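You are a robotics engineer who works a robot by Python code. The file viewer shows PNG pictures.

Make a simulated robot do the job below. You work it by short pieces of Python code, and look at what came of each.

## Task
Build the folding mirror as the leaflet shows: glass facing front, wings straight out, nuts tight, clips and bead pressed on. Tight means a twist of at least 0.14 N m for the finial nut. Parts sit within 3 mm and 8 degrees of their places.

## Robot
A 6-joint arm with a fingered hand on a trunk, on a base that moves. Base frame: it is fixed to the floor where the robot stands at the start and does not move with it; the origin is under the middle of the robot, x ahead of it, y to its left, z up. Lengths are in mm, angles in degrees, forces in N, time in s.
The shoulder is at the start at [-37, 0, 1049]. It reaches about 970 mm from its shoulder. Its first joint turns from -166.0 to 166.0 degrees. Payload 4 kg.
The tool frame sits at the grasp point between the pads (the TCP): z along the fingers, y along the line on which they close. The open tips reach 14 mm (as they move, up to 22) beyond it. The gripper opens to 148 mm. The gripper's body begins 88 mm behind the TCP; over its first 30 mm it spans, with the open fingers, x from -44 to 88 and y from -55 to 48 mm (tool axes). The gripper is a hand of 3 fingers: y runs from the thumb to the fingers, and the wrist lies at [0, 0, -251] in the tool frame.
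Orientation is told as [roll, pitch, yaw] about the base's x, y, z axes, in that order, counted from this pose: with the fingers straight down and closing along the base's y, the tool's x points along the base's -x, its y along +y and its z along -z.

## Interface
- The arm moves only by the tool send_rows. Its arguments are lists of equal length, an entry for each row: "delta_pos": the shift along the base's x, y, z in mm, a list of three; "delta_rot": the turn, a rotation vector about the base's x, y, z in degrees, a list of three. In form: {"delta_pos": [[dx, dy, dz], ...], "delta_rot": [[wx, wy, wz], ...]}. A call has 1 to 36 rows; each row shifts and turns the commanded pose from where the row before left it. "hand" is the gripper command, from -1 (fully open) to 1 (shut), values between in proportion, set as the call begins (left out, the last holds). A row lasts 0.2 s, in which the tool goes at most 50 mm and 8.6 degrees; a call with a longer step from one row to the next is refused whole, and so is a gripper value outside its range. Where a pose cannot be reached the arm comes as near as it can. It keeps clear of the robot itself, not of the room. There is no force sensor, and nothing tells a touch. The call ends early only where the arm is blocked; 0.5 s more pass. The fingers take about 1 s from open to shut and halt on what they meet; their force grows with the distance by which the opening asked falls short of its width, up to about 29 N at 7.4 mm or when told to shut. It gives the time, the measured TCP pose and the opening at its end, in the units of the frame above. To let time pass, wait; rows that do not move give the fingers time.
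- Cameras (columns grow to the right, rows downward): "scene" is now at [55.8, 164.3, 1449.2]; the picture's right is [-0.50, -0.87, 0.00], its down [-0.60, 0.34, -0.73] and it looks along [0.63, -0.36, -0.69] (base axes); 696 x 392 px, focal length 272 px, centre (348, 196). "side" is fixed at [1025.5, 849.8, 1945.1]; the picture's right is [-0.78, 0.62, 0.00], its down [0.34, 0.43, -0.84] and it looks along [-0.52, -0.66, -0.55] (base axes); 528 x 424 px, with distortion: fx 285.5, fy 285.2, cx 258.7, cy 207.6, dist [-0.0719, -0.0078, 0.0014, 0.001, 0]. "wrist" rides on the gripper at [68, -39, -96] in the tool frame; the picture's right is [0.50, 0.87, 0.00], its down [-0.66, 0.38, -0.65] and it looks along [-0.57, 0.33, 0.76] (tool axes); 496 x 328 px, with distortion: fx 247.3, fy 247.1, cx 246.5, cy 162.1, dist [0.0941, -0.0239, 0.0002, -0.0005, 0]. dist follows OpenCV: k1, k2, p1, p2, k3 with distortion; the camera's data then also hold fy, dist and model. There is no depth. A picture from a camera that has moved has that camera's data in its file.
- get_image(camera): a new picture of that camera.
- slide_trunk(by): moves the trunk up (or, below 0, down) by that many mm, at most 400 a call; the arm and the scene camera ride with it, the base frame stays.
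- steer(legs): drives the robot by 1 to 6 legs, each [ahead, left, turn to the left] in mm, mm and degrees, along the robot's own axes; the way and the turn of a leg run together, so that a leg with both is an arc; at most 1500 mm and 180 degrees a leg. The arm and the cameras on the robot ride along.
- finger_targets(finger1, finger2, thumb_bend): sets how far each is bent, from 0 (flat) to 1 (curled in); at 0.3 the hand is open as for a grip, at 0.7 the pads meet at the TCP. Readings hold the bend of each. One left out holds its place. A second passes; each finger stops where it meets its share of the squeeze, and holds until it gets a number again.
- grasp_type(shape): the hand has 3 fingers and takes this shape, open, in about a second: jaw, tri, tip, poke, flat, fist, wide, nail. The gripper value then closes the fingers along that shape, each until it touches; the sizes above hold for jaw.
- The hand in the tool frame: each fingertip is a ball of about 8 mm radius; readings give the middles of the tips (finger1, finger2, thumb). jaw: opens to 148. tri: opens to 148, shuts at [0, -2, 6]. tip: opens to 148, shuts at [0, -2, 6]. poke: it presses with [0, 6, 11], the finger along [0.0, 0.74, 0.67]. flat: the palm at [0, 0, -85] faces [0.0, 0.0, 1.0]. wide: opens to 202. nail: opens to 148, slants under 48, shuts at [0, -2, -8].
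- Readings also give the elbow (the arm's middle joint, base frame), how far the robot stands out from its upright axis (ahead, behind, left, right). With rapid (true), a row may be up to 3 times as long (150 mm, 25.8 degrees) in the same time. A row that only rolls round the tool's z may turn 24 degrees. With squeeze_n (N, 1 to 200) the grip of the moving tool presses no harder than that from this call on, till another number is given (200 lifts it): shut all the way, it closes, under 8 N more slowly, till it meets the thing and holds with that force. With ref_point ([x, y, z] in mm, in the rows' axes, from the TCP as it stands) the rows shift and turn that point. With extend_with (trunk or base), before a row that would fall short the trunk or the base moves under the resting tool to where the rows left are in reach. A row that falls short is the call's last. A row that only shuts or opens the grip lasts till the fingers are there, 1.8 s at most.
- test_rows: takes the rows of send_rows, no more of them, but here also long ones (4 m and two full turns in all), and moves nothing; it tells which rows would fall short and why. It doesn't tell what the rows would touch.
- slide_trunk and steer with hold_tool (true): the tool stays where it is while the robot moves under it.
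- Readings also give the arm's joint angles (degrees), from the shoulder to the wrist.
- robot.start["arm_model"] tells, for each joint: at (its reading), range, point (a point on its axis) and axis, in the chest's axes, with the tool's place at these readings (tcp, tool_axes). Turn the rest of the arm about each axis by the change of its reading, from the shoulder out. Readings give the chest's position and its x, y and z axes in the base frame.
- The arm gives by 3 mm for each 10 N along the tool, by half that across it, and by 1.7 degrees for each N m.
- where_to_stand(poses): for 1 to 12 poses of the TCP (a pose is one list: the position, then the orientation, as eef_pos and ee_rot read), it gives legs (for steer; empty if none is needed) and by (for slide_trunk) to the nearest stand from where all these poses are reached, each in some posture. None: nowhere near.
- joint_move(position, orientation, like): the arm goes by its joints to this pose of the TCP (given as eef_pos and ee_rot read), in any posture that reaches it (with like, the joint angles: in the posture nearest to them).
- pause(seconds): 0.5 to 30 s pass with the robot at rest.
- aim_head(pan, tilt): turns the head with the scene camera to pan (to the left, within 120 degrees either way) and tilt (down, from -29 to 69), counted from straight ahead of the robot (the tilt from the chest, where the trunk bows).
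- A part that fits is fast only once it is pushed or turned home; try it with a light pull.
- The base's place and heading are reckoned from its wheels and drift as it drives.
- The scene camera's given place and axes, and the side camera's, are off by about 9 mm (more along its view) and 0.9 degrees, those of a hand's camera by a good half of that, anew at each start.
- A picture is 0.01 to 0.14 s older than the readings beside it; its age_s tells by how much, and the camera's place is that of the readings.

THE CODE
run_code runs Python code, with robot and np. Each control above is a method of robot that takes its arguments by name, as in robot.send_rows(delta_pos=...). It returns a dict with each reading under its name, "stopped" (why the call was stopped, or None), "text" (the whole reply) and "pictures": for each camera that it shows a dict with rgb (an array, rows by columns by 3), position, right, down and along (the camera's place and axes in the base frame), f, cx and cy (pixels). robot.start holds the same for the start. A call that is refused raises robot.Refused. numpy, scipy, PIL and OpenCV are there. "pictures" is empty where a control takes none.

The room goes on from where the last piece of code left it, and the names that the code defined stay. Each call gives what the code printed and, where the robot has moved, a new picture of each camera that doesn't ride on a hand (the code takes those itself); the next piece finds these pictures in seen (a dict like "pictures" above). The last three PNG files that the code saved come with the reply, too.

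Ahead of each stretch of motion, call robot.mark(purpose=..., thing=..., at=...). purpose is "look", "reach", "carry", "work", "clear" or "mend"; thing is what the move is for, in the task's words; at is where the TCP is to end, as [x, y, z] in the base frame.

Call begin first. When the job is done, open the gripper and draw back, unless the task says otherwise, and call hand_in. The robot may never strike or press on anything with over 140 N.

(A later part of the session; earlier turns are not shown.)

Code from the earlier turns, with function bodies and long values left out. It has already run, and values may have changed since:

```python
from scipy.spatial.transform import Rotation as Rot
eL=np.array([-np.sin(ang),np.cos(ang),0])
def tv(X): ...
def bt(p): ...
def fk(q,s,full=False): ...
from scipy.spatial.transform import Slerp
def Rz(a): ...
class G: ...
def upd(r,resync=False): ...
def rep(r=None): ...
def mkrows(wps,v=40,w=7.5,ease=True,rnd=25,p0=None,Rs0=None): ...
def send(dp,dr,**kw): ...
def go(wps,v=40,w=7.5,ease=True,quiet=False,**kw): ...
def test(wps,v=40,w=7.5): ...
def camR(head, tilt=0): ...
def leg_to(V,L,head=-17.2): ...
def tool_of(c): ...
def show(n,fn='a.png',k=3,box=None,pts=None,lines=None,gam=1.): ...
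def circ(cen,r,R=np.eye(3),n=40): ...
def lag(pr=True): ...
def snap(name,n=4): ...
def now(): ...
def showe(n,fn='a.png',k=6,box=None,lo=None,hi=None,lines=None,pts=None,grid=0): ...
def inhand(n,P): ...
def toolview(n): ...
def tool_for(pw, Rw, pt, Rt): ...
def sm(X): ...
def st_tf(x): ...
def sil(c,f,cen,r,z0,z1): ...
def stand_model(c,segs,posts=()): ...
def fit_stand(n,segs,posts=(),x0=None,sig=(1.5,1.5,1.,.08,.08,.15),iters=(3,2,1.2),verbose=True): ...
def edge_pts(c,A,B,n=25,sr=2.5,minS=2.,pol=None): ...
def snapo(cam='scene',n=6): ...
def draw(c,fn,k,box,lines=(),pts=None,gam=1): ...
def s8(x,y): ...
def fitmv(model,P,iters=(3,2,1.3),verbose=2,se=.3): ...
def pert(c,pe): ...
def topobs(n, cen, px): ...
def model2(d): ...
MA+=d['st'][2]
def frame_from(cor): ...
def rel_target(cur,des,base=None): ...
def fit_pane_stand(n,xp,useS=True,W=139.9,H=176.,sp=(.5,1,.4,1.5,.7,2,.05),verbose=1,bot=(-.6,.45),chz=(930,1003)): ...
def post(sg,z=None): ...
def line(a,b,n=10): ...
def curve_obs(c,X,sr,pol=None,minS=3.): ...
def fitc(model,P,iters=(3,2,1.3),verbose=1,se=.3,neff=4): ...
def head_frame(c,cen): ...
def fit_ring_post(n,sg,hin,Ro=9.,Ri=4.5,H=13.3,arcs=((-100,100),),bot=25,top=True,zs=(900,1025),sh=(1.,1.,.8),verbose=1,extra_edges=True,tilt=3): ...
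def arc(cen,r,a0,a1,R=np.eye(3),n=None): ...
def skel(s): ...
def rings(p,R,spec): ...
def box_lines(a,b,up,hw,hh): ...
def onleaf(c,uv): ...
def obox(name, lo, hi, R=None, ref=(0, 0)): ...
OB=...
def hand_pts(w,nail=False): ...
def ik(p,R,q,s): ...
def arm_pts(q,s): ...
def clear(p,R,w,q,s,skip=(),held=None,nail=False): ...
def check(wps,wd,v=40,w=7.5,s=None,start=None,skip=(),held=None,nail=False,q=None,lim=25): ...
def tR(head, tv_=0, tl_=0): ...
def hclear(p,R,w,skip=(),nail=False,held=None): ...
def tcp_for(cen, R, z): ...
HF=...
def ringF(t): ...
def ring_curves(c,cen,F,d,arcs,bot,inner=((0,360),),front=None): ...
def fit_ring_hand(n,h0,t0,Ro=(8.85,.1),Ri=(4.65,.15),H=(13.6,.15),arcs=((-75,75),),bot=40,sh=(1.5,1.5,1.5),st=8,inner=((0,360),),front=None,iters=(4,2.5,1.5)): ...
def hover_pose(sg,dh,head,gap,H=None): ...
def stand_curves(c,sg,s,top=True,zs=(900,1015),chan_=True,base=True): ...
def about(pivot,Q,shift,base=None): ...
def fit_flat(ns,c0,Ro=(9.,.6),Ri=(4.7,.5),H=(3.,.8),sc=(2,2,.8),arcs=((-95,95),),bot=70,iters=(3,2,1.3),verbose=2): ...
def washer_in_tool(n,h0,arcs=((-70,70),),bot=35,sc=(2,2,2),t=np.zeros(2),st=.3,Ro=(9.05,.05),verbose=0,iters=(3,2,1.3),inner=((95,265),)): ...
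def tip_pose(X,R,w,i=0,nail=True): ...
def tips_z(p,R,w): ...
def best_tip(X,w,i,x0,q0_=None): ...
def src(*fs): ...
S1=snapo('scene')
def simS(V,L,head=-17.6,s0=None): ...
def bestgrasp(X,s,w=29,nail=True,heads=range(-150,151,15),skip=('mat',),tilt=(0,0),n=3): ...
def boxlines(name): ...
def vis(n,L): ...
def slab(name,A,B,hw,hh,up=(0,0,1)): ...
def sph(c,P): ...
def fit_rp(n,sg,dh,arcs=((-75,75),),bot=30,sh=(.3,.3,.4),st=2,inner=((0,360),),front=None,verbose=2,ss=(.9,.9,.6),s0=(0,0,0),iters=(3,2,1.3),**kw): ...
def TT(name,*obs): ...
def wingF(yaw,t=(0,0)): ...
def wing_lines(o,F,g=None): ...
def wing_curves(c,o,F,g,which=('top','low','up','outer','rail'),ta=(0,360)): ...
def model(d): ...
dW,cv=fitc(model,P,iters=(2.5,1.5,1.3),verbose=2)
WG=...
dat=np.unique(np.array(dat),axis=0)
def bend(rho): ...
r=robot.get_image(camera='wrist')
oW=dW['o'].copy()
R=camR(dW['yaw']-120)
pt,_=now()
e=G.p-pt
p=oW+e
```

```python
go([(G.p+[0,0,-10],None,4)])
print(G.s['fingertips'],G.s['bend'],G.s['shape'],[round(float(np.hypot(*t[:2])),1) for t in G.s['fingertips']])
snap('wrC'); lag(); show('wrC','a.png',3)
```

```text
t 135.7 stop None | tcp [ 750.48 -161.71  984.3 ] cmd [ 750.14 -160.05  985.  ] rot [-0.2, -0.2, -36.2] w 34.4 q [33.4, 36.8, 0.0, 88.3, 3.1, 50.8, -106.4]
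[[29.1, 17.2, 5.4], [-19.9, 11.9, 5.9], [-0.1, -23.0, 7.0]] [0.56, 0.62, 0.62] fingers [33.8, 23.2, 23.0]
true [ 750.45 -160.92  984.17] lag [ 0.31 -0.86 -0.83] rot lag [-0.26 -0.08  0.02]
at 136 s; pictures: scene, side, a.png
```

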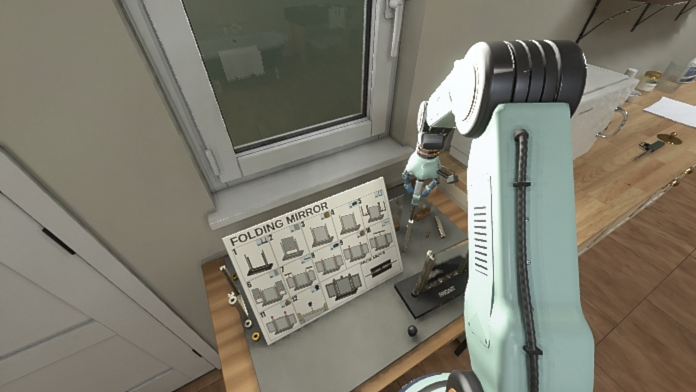

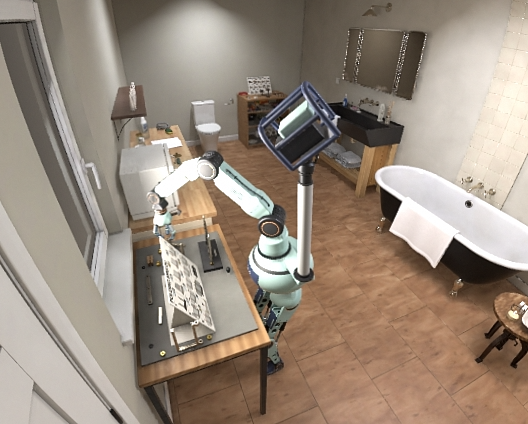

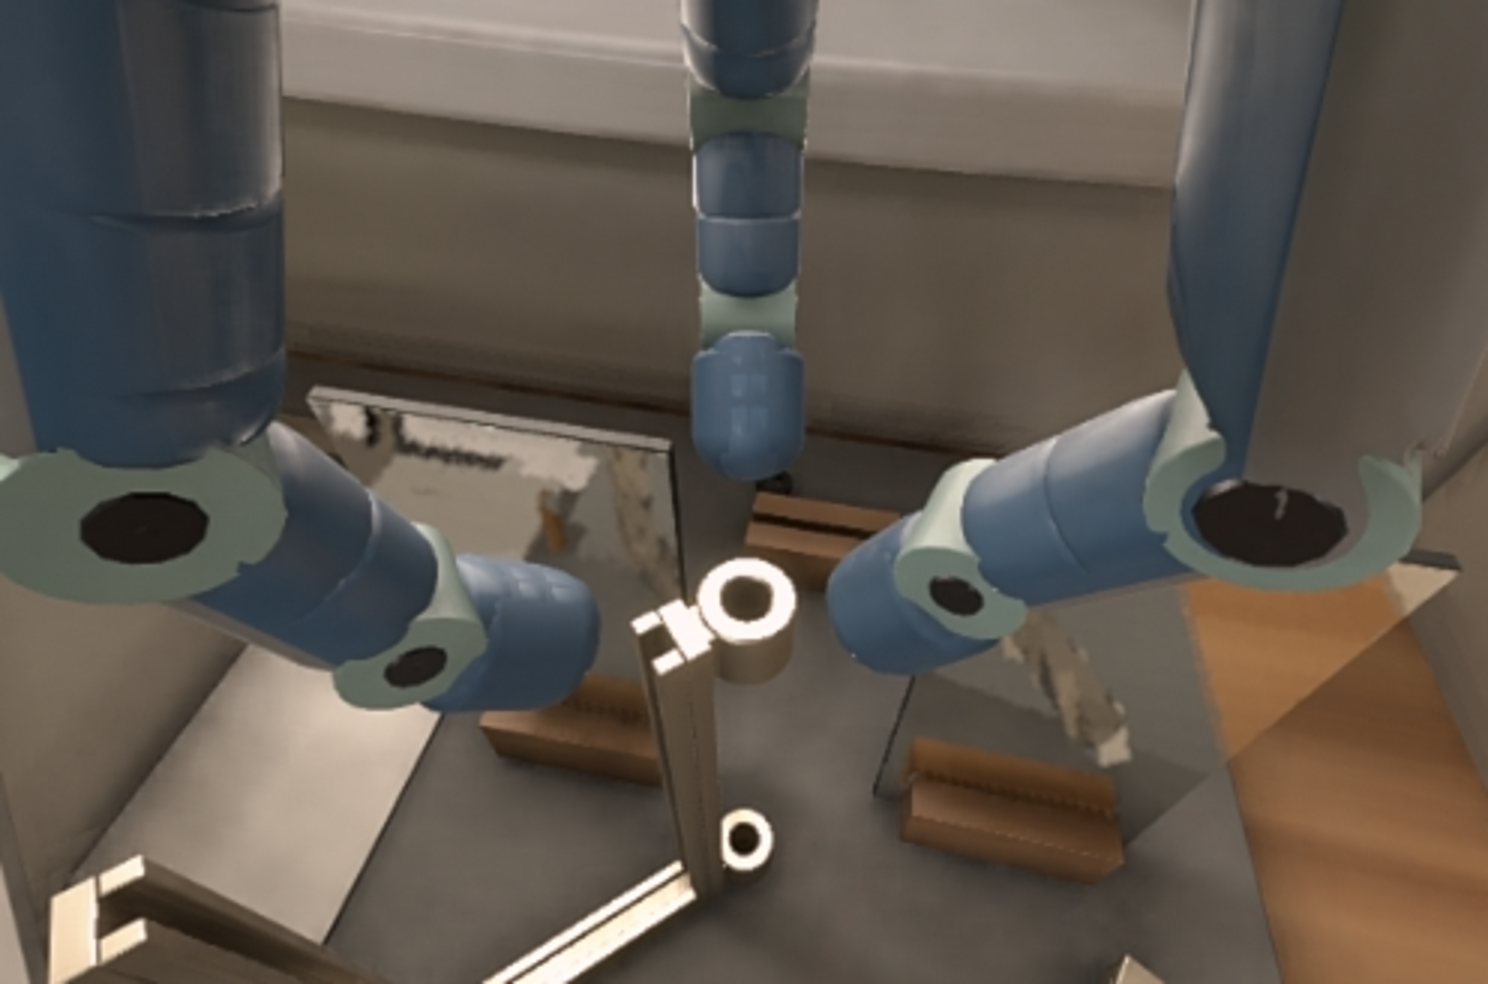

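```python
def wingT(d): return HF@Rot.from_rotvec(np.radians([d['t'][0],d['t'][1],0])).as_matrix()@Rz(120+d['a'])
def wing_in_tool(n,h0,t0=(0,0),a0=0.,sh=1.5,st=.4,sa=1.5,which=('top','low','up','outer','rail'),iters=(3,2,1.3),verbose=2,flt=None):
    c=toolview(n)
    def model(d):
        cv=wing_curves(c,HF@d['h'],wingT(d),WG,which)
        return (cv if flt is None else flt(cv)),np.zeros(1)
    d,cv=fitc(model,dict(h=(np.array(h0,float),sh),t=(np.array(t0,float),st),a=(a0,sa)),iters=iters,verbose=verbose)
    return d,[inhand(n,x[1]) for x in cv]
pT,RT=tool_of('wrC'); h0=(oW-pT)@RT@HF; print(h0)
dT,L_=wing_in_tool('wrC',h0)
showe('wrC','a.png',6,(130,150,310,328),lines=L_,lo=0,hi=255)
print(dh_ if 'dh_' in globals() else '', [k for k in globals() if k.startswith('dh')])
```

```text
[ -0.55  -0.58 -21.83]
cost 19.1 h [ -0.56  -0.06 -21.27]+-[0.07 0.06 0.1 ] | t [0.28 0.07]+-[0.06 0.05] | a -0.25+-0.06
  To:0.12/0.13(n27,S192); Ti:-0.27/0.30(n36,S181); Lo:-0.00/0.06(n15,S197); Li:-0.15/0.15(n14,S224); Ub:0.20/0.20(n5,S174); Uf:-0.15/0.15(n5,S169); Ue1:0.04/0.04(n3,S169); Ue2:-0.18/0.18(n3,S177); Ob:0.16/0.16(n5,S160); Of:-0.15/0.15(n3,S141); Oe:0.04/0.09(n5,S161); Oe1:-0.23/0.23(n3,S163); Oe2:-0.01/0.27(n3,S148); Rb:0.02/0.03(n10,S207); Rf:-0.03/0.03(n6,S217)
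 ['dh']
at 136 s; pictures: a.png
```

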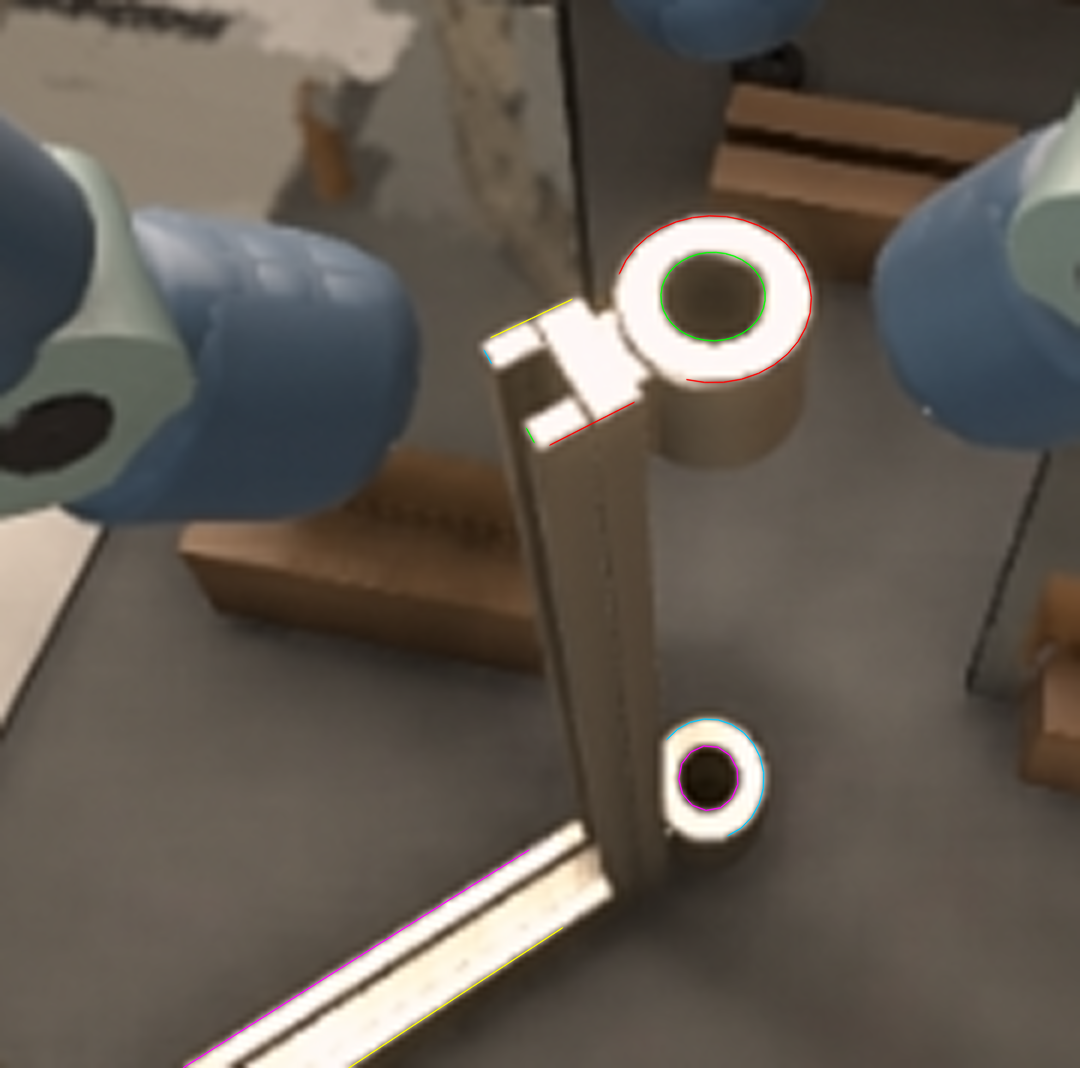

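```python
go([(G.p+G.R@HF@(dT['h']-np.array([.2,-.3,1.5])),None,8)])
snap('wrD'); lag()
dT,L_=wing_in_tool('wrD',(.2,-.3,1.5),dT['t'],dT['a'])
showe('wrD','a.png',6,(130,120,330,300),lines=L_,lo=0,hi=255); print(G.s['fingertips'])
```

```text
t 137.0 stop None | tcp [ 750.39 -161.42  961.3 ] cmd [ 749.35 -159.96  962.23] rot [-0.2, -0.2, -36.2] w 34.4 q [33.3, 38.5, 0.0, 89.1, 3.2, 48.3, -106.5]
true [ 750.18 -161.25  961.6 ] lag [ 0.83 -1.29 -0.63] rot lag [-0.24 -0.12  0.09]
cost 18.0 h [ 0.13 -0.69  0.01]+-[0.07 0.06 0.09] | t [0.34 0.08]+-[0.06 0.05] | a -0.19+-0.14
  To:0.09/0.10(n27,S184); Ti:-0.41/0.43(n36,S175); Lo:-0.01/0.09(n15,S204); Li:-0.18/0.18(n14,S221); Ub:0.11/0.11(n5,S171); Uf:-0.04/0.10(n5,S168); Ue1:0.10/0.35(n3,S172); Ue2:-0.10/0.10(n3,S153); Oe1:0.09/0.10(n3,S144); Oe2:0.02/0.02(n3,S175); Rb:0.07/0.07(n12,S198); Rf:-0.07/0.07(n8,S213)
[[29.1, 17.2, 5.4], [-19.9, 11.9, 5.9], [-0.1, -23.0, 7.0]]
at 137 s; pictures: scene, side, a.png
```

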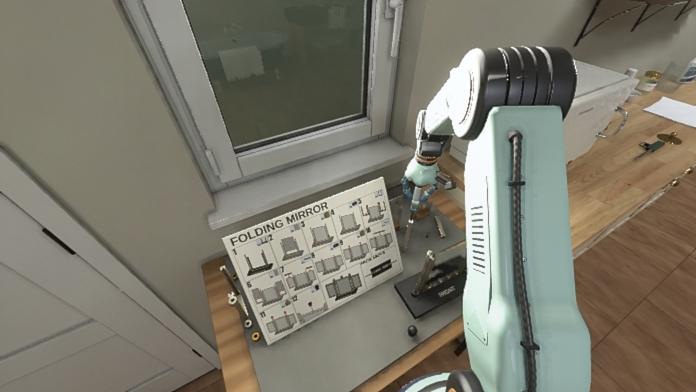

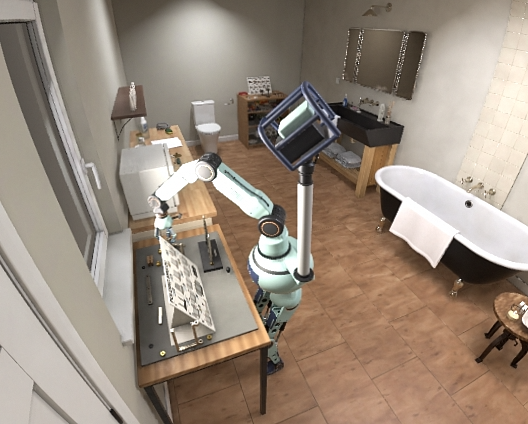

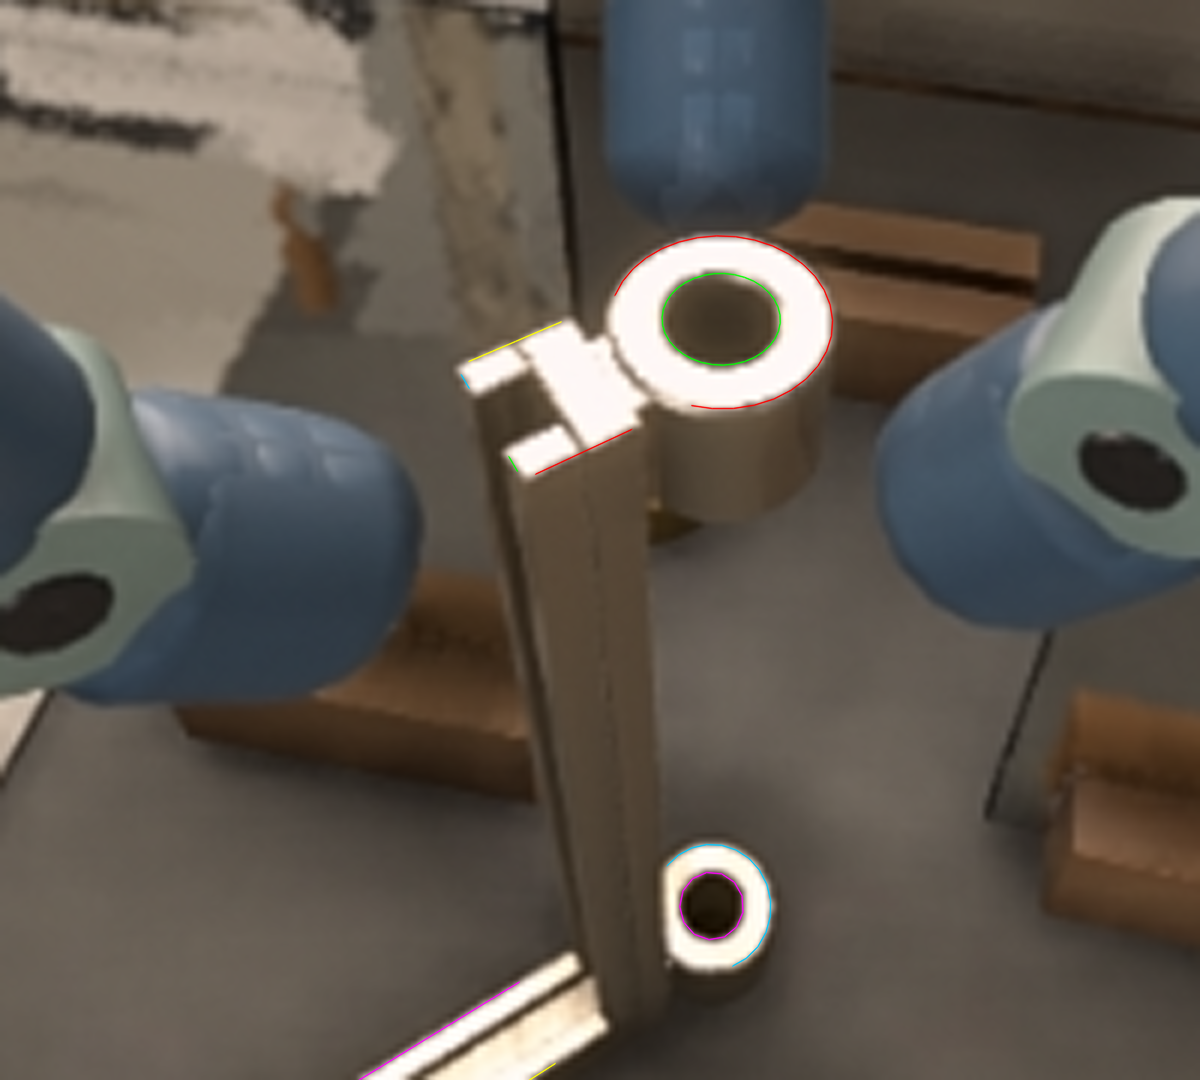

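```python
send([G.R@HF@np.array([0,-.3,-1.4])],[[0,0,0]])
upd(robot.finger_targets(finger1=.623,finger2=.68,thumb_bend=.68)); 
def fr(): print(G.s['fingertips'],G.s['bend'],G.s['shape'],[round(float(np.hypot(*t[:2])),1) for t in G.s['fingertips']])
fr(); snap('wrE'); lag()
dT,L_=wing_in_tool('wrE',(.2,-.4,1.4),dT['t'],dT['a'],st=1.5)
showe('wrE','a.png',6,(130,120,330,300),lines=L_,lo=0,hi=255)
```

```text
[[22.0, 13.3, 6.8], [-12.5, 8.1, 8.2], [0.3, -13.7, 7.7]] [0.6, 0.66, 0.69] fingers [25.7, 14.9, 13.7]
true [ 749.21 -161.29  961.96] lag [-0.2  -1.03  1.14] rot lag [-0.23 -0.13  0.01]
cost 17.8 h [1.47 0.86 0.86]+-[0.08 0.06 0.09] | t [0.18 0.31]+-[0.06 0.06] | a 1.03+-0.14
  To:0.21/0.23(n27,S192); Ti:-0.37/0.38(n36,S183); Lo:-0.07/0.07(n15,S207); Li:-0.22/0.22(n14,S228); Ub:0.18/0.18(n5,S185); Uf:-0.09/0.09(n5,S174); Ue1:0.07/0.07(n3,S173); Ue2:-0.13/0.13(n3,S176); Oe1:-0.00/0.06(n3,S231); Oe2:0.01/0.30(n3,S140); Rb:0.02/0.07(n12,S204); Rf:-0.06/0.06(n8,S217)
at 139 s; pictures: scene, side, a.png
```

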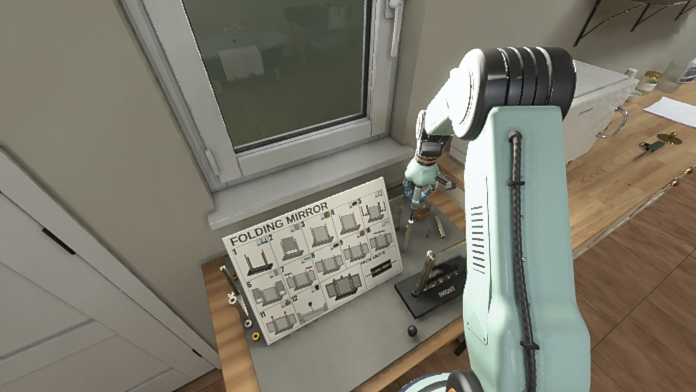

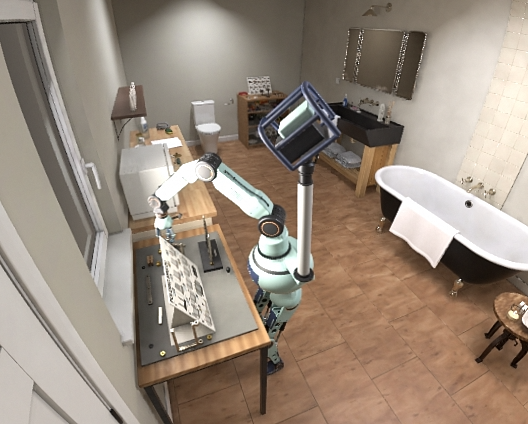

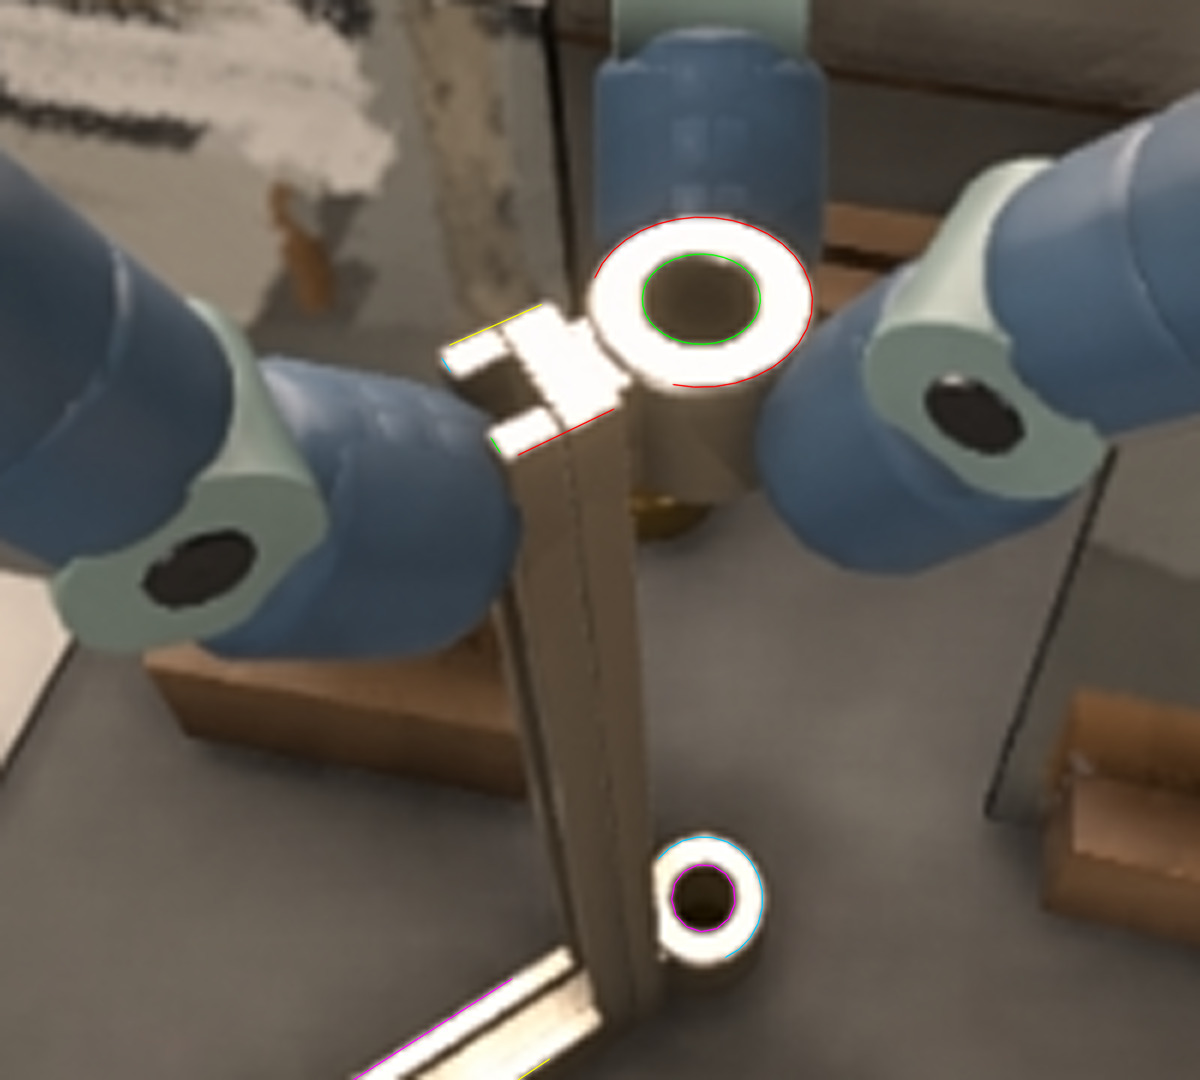

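```python
robot.mark(purpose='carry',thing='wing frame',at=(post(1,1001)).round(0).tolist())
send([[0,0,2],[0,0,4],[0,0,4]],np.zeros((3,3))); rep(); fr()
snap('wrF'); lag()
dT,L_=wing_in_tool('wrF',dT['h'],dT['t'],dT['a'],st=3,iters=(6,4,2,1.3))
showe('wrF','a.png',6,(130,120,330,300),lines=L_,lo=0,hi=255)
```

```text
t 139.7 stop None | tcp [ 749.87 -160.75  970.2 ] cmd [ 749.41 -160.26  970.83] rot [-0.2, -0.3, -36.2] w 18.5 q [33.3, 37.9, 0.0, 88.7, 3.2, 49.2, -106.4]
[[23.8, 13.2, 7.0], [-12.2, 8.6, 8.6], [-0.7, -12.3, 6.7]] [0.6, 0.66, 0.68] fingers [27.2, 14.9, 12.3]
true [ 750.26 -161.02  970.14] lag [ 0.85 -0.76 -0.69] rot lag [-0.26 -0.18  0.06]
cost 62.9 h [2.2  2.67 0.11]+-[0.09 0.07 0.13] | t [-0.61  0.15]+-[0.08 0.11] | a 5.82+-0.27
  To:0.23/0.54(n27,S190); Ti:-0.08/0.25(n36,S165); Lo:0.34/0.98(n8,S8); Li:-0.34/0.37(n9,S15); Ub:0.45/0.45(n5,S181); Uf:-0.27/0.27(n5,S171); Ue1:-0.07/0.07(n3,S187); Ue2:0.03/0.10(n3,S204); Oe1:0.04/0.11(n3,S47); Rf:0.02/0.14(n5,S238)
at 140 s; pictures: scene, side, a.png
```

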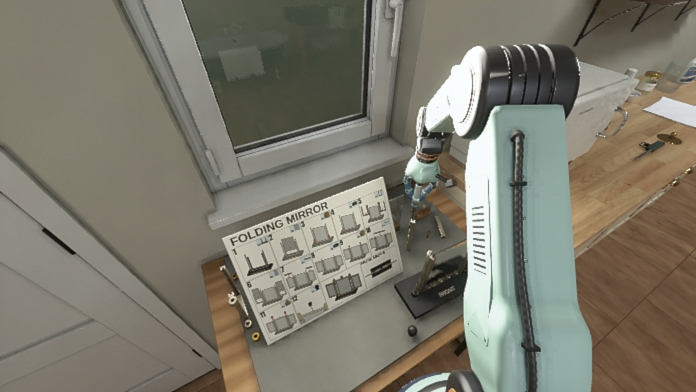

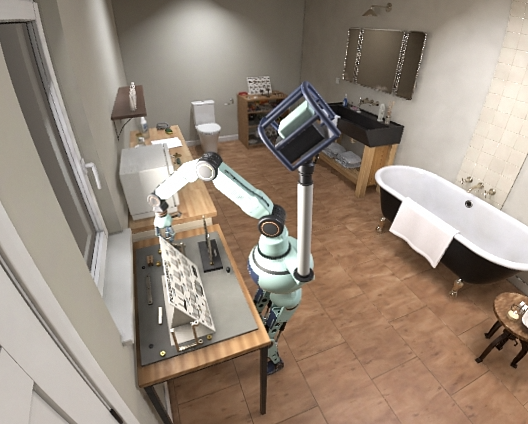

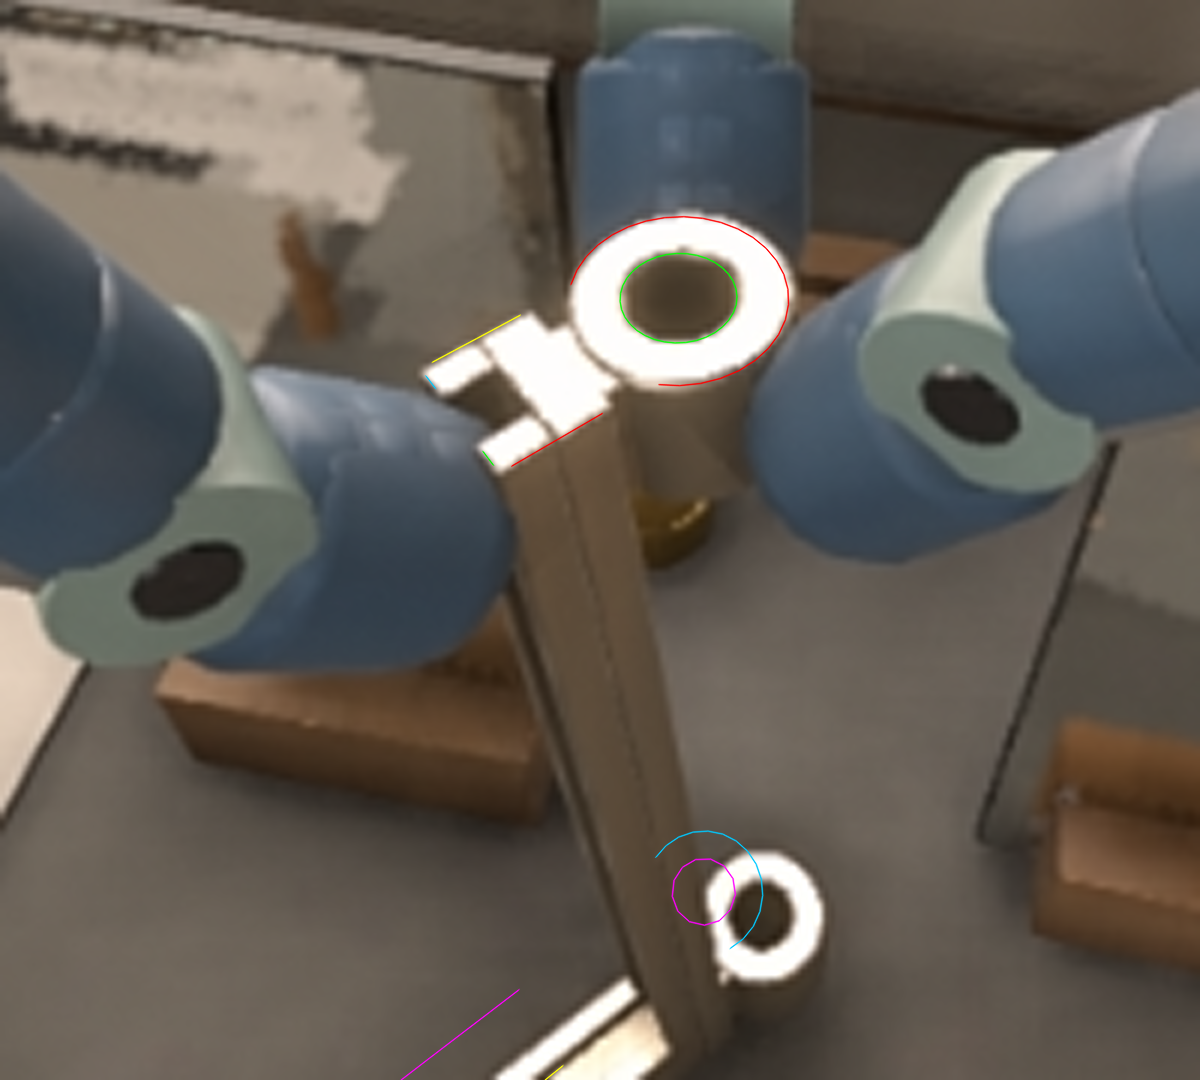

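```python
dT,L_=wing_in_tool('wrF',(2.2,2.7,.3),(-4.2,1.5),5.,st=3,sa=4,iters=(6,4,2,1.3))
def wing_pose(n,d):
    pT,RT=tool_of(n); return pT+RT@HF@d['h'],RT@wingT(d)
o,F=wing_pose('wrF',dT); print('bottom inner',tv(o+F@[-8,0,-150]),'bottom outer',tv(o+F@[99.7,0,-150]),'top outer',tv(o+F@[99.7,0,0]))
print('tilt in wing axes (about u, about w)',np.degrees(F[2,1]),np.degrees(-F[2,0]))
show('wrF','a.png',3,lines=vis('wrF',wing_lines(o,F)))
```

```text
cost 15.9 h [1.52 2.4  1.28]+-[0.07 0.06 0.09] | t [-4.    1.45]+-[0.05 0.06] | a 4.89+-0.16
  To:0.15/0.16(n27,S194); Ti:-0.33/0.35(n36,S164); Lo:-0.10/0.10(n15,S211); Li:-0.17/0.17(n14,S223); Ub:0.06/0.10(n5,S179); Uf:-0.04/0.13(n5,S173); Ue1:0.09/0.09(n3,S188); Ue2:-0.13/0.13(n3,S196); Oe1:-0.06/0.24(n3,S144); Oe2:0.05/0.21(n3,S143); Rb:0.02/0.03(n9,S212); Rf:-0.05/0.05(n6,S216)
bottom inner [ 755.77 -175.59  822.25] bottom outer [ 678.44 -100.8   817.07] top outer [679.7  -89.13 966.61]
tilt in wing axes (about u, about w) 3.5340579436636705 2.756612537420014
at 140 s; pictures: a.png
```

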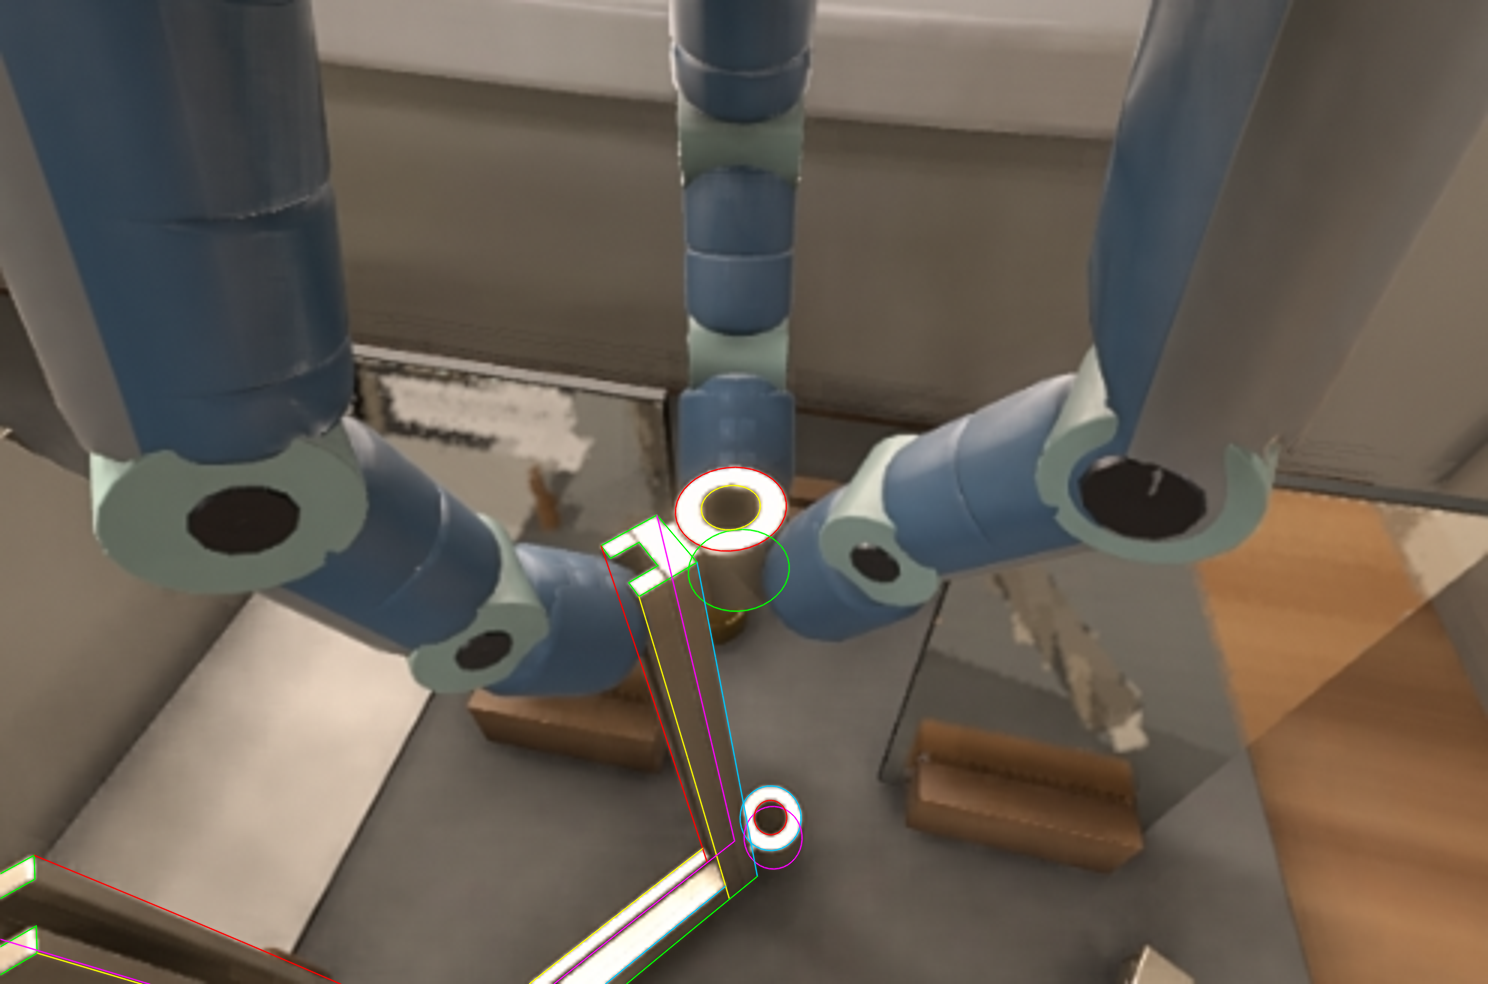

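```python
def wing_held(d):
    o=HF@d['h']; F=wingT(d); P=[]
    for z in np.linspace(0,-144,13): P+=[np.r_[o+F@[15,0,z],8],np.r_[o+F@[95,0,z],8]]
    for u in np.linspace(0,95,9): P.append(np.r_[o+F@[u,0,-143],9])
    return np.array(P)
def wing_target(d,sg,gap,yaw=None):
    Fw=Rz(-17.2+(MA+sg*90 if yaw is None else yaw)); ow=post(sg)+[0,0,gap+WG['Hw']]
    return tool_for(ow,Fw,HF@d['h'],wingT(d))
for k in('wingRa','wingRb'): OB.pop(k,None)
send([[0,0,8],[0,0,14],[0,0,14],[0,0,8]],np.zeros((4,3))); rep(); fr()
snap('wrG')
dT,L_=wing_in_tool('wrG',dT['h'],dT['t'],dT['a'],st=3,sa=4,iters=(6,4,2,1.3))
showe('wrG','a.png',6,(130,120,330,300),lines=L_,lo=0,hi=255)
```

```text
t 141.0 stop None | tcp [ 750.09 -160.78 1014.8 ] cmd [ 749.41 -160.26 1014.83] rot [-0.2, -0.3, -36.2] w 18.5 q [33.5, 34.1, 0.0, 87.4, 3.0, 54.3, -106.3]
[[23.8, 13.2, 7.0], [-12.2, 8.6, 8.6], [-0.7, -12.3, 6.7]] [0.6, 0.66, 0.68] fingers [27.2, 14.9, 12.3]
cost 18.0 h [1.56 2.39 1.29]+-[0.08 0.06 0.09] | t [-4.13  1.63]+-[0.05 0.06] | a 5.0+-0.16
  To:0.21/0.27(n27,S183); Ti:-0.30/0.43(n35,S170); Lo:-0.04/0.05(n15,S182); Li:-0.26/0.26(n14,S201); Ub:0.14/0.16(n5,S175); Uf:-0.02/0.15(n5,S168); Ue1:0.03/0.10(n3,S166); Ue2:-0.16/0.16(n3,S174); Oe1:-0.02/0.02(n3,S131); Oe2:-0.07/0.09(n3,S134); Rb:0.07/0.07(n9,S179); Rf:-0.11/0.11(n5,S192)
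at 141 s; pictures: scene, side, a.png
```

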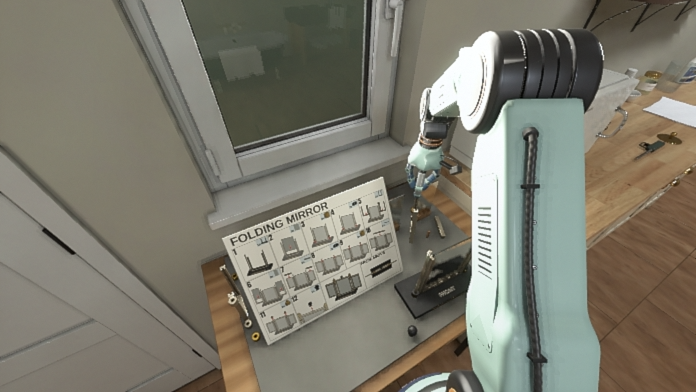

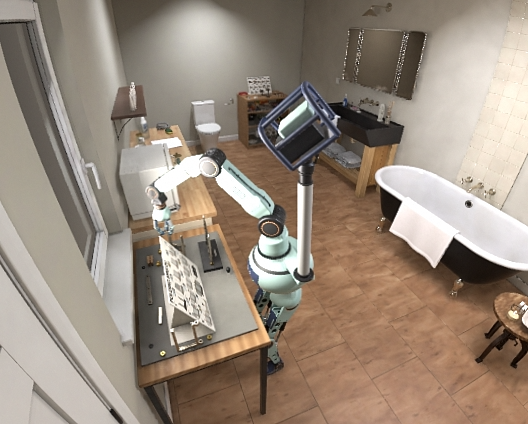

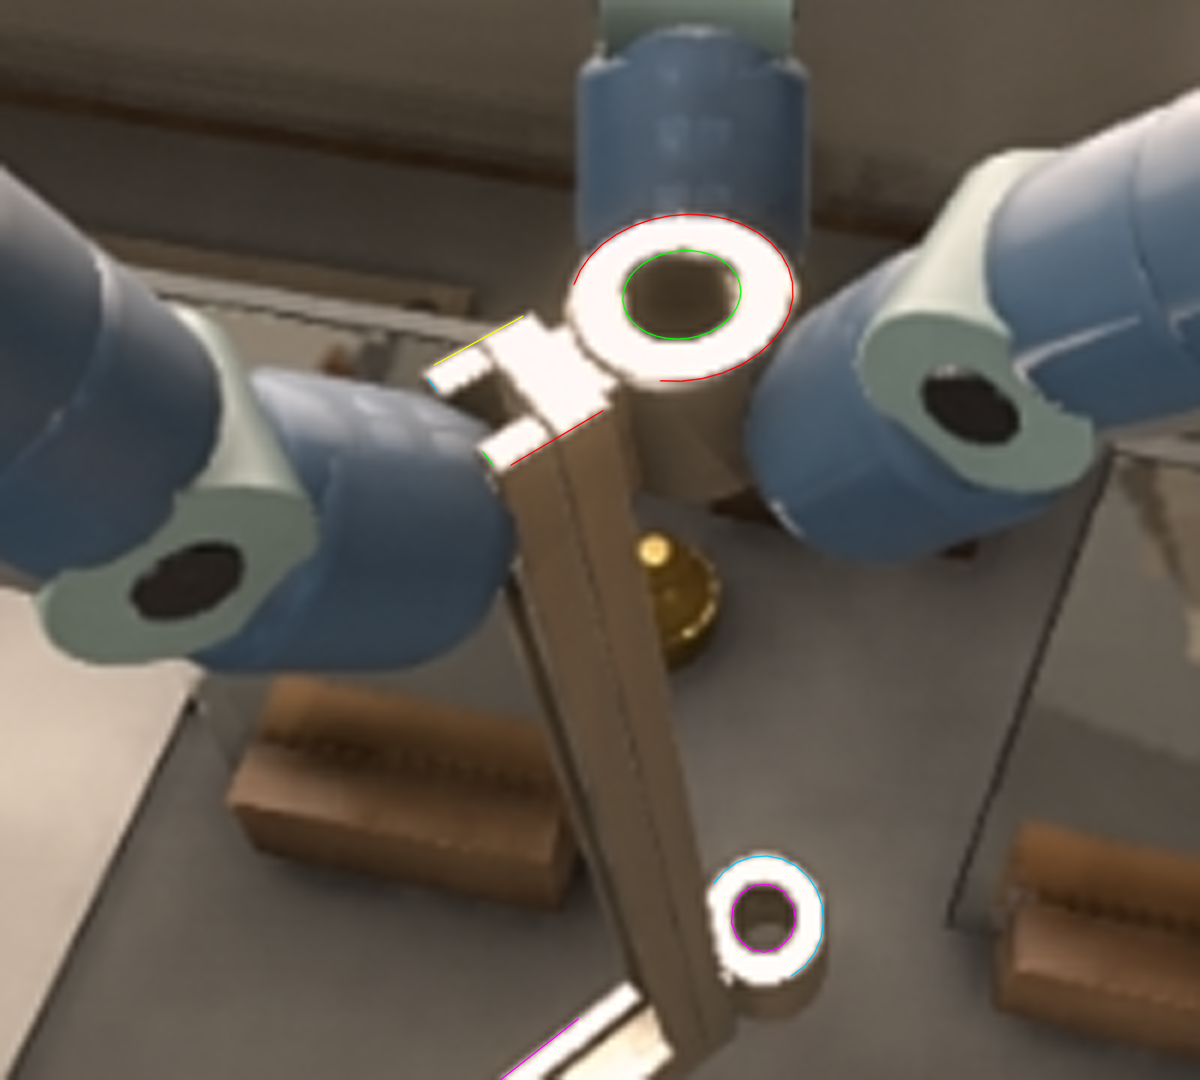

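```python
ph,Rh=wing_target(dT,1,40); print(tv(ph),tv(Rh[:,2]))
def mixR(A,B,t): return Slerp([0,1],Rot.from_matrix(np.array([A,B])))([t]).as_matrix()[0]
wps=[(bt((735,-160,1110)),mixR(G.R,Rh,.1),30),(bt((670,-125,1205)),mixR(G.R,Rh,.5)),(bt((585,-45,1236)),mixR(G.R,Rh,.9),30),(ph,Rh,20)]
check(wps,30,held=wing_held(dT),lim=50); test(wps)
```

```text
[ 547.16  -17.67 1230.6 ] [ 0.07  0.04 -1.  ]
   g1:30.9 held@[749.0, -160.0, 1015.0]; g2:34.7 held@[749.0, -160.0, 1015.0]; mirror:38.1 held@[547.0, -18.0, 1231.0]; peg2:39.1 held@[749.0, -160.0, 1015.0]; leaf:44.0 held@[749.0, -160.0, 1015.0]; stand1:47.9 held@[749.0, -160.0, 1015.0]; mat:48.2 held@[749.0, -160.0, 1015.0]
   q end [ 38. -15.   0. 117.   7.  73. -60.]
15 would fall short: row 15 (row 15: the arm would meet the robot's body; short by 8.0 mm and 1.0 degrees; the last pose is in reach with the trunk moved by -200.0 mm; with extend_with the robot looks for a place from which the rows are in reach)
fingertips at the last pose, as now bent (base frame): [[529.0, -156.0, 1225.0], [528.0, -191.0, 1223.0], [506.0, -181.0, 1224.0]]
at 141 s; pictures: scene, side
```

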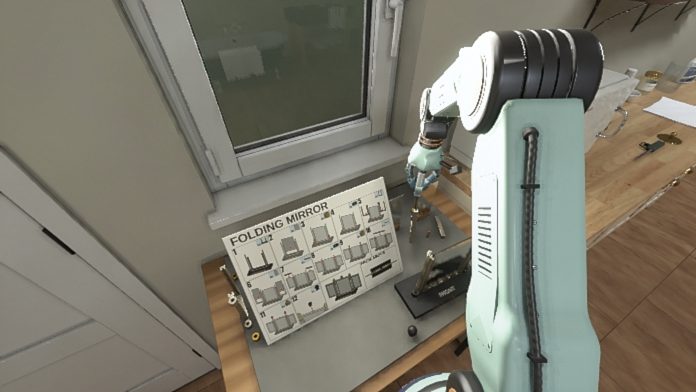

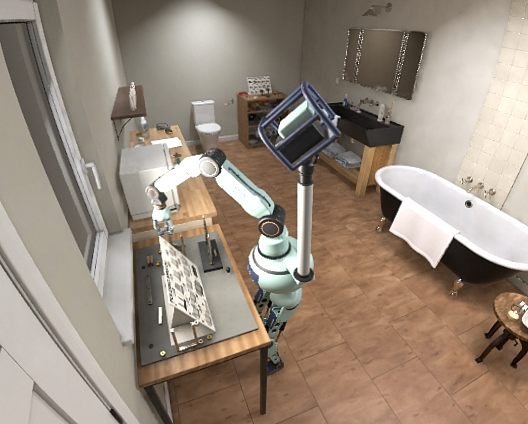

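```python
for gap in(25,15,5):
    ph,Rh=wing_target(dT,1,gap)
    wps=[(bt((735,-160,1110)),mixR(G.R,Rh,.1),30),(bt((670,-125,1195)),mixR(G.R,Rh,.5)),(bt((585,-45,1200+gap)),mixR(G.R,Rh,.9),30),(ph,Rh,20),(ph-[0,0,gap+190],Rh,20)]
    print(gap); test(wps)
q=np.array(G.s['joint angles'])
for gap in(40,15,0,-50,-100,-150,-190):
    ph,Rh=wing_target(dT,1,gap); q,e=ik(ph,Rh,[38,-15,0,117,7,73,-60],G.s); print(gap,q.round(0),tv(fk(q,G.s,True)[2][3]).round(0))
print(tv(S1['position']), tv(seen['scene']['position']))
```

```text
25
25 would fall short: row 14 (row 14: the arm would meet the robot's body; short by 14.0 mm and 1.0 degrees; another posture of the arm reaches the last pose; with extend_with the robot looks for a place from which the rows are in reach)
fingertips at the last pose, as now bent (base frame): [[529.0, -156.0, 995.0], [528.0, -191.0, 993.0], [506.0, -181.0, 994.0]]
15
25 would fall short: row 14 (row 14: the arm would meet the robot's body; short by 5.0 mm and 0.0 degrees; another posture of the arm reaches the last pose; with extend_with the robot looks for a place from which the rows are in reach)
fingertips at the last pose, as now bent (base frame): [[529.0, -156.0, 995.0], [528.0, -191.0, 993.0], [506.0, -181.0, 994.0]]
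5
24 every row is in reach
fingertips at the last pose, as now bent (base frame): [[529.0, -156.0, 995.0], [528.0, -191.0, 993.0], [506.0, -180.0, 993.0]]
40 [ 38. -15.   0. 117.   7.  73. -60.] [ 260.  184. 1536.]
15 [ 37. -14.   0. 120.   7.  69. -61.] [ 264.  181. 1536.]
0 [ 37. -13.   0. 122.   8.  66. -61.] [ 267.  179. 1537.]
-50 [ 37. -10.   0. 128.   8.  57. -62.] [ 282.  167. 1538.]
-100 [ 36.  -6.   0. 133.   9.  48. -63.] [ 305.  150. 1537.]
-150 [ 36.  -0.   0. 137.  11.  38. -65.] [ 335.  128. 1533.]
-190 [ 35.   5.   0. 140.  13.  30. -68.] [ 364.  107. 1525.]
[ 311.91  142.51 1563.3 ] [ 334.76  313.2  1563.3 ]
at 141 s; pictures: scene, side
```

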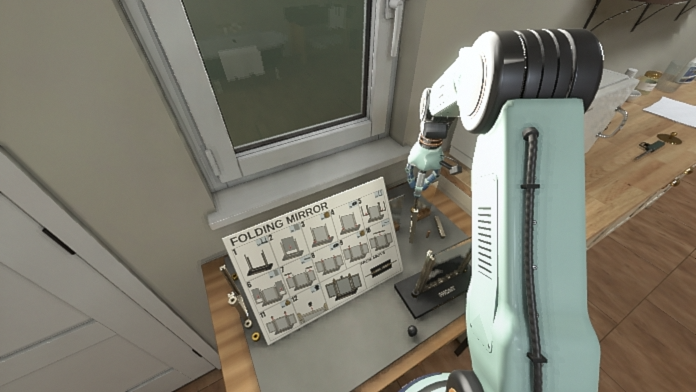

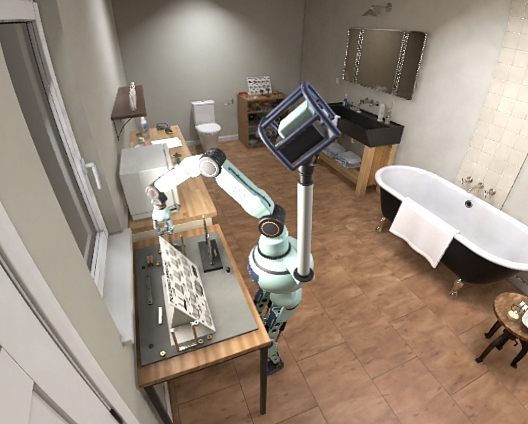

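```python
ph,Rh=wing_target(dT,1,40); ph2=ph-60*eL
wps=[(bt((735,-160,1110)),mixR(G.R,Rh,.1),30),(bt((670,-140,1205)),mixR(G.R,Rh,.5)),(bt((585,-95,1232)),mixR(G.R,Rh,.9),30),(ph2,Rh,20)]
check(wps,30,held=wing_held(dT),lim=50)
dp,dr,PP,RR=mkrows(wps); t_=robot.test_rows(delta_pos=dp.tolist(),delta_rot=dr.tolist())['text']; print(t_)
if t_.startswith('every'):
    go(wps,v=35)
    x,y,h=G.s['robot x, y, heading']; b0=tv((x,y,0)); print(b0)
    upd(robot.steer(legs=[leg_to(b0[0],b0[1]+60,h)]),True); rep(); print(G.s['robot x, y, heading']); fr()
    G.grp=3; snap('wrH')
    dT,L_=wing_in_tool('wrH',dT['h'],dT['t'],dT['a'],st=3,sa=4,iters=(6,4,2,1.3))
    show('wrH','a.png',3,lines=L_+vis('wrH',boxlines('mbase'))+[circ(post(1),3.3),circ(post(-1),3.3)])
```

```text
g1:30.9 held@[749.0, -160.0, 1015.0]; g2:34.7 held@[749.0, -160.0, 1015.0]; mirror:38.1 held@[547.0, -78.0, 1231.0]; peg2:39.1 held@[749.0, -160.0, 1015.0]; leaf:44.0 held@[749.0, -160.0, 1015.0]; stand1:47.9 held@[749.0, -160.0, 1015.0]; mat:48.2 held@[749.0, -160.0, 1015.0]
   q end [ 46.  -9.   0. 111.   8.  73. -69.]
every row is in reach
fingertips at the last pose, as now bent (base frame): [[512.0, -213.0, 1225.0], [510.0, -248.0, 1223.0], [488.0, -238.0, 1224.0]]
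t 144.2 stop None | tcp [ 546.79  -77.89 1231.9 ] cmd [ 547.16  -77.67 1230.6 ] rot [4.1, 0.3, -86.2] w 18.3 q [45.8, -8.5, 0.0, 111.2, 7.7, 72.8, -69.0]
[290.86 147.61   0.  ]
t 145.7 stop None | tcp [ 549.71  -17.32 1231.3 ] cmd [ 549.71  -17.32 1231.3 ] rot [4.2, 0.4, -86.6] w 18.4 q [45.7, -8.4, 0.0, 111.1, 7.7, 72.9, -68.5]
[333.0, 116.7, -17.3]
[[24.4, 10.7, 7.6], [-9.3, 11.3, 8.0], [-0.7, -9.7, 6.3]] [0.59, 0.66, 0.69] fingers [26.6, 14.6, 9.7]
cost 59.9 h [2.41 2.85 2.08]+-[0.37 0.11 0.47] | t [-4.22  0.28]+-[0.09 0.13] | a 7.65+-0.29
  To:-0.37/0.60(n17,S27); Ti:0.27/0.62(n20,S144); Lo:-0.23/0.50(n9,S10); Li:0.10/1.05(n8,S29); Ub:-0.07/0.07(n5,S100); Ue1:0.06/0.07(n3,S183); Ue2:0.07/0.93(n3,S9); Rb:-0.11/0.16(n8,S162); Rf:0.67/0.67(n2,S223)
at 146 s; pictures: scene, side, a.png
```

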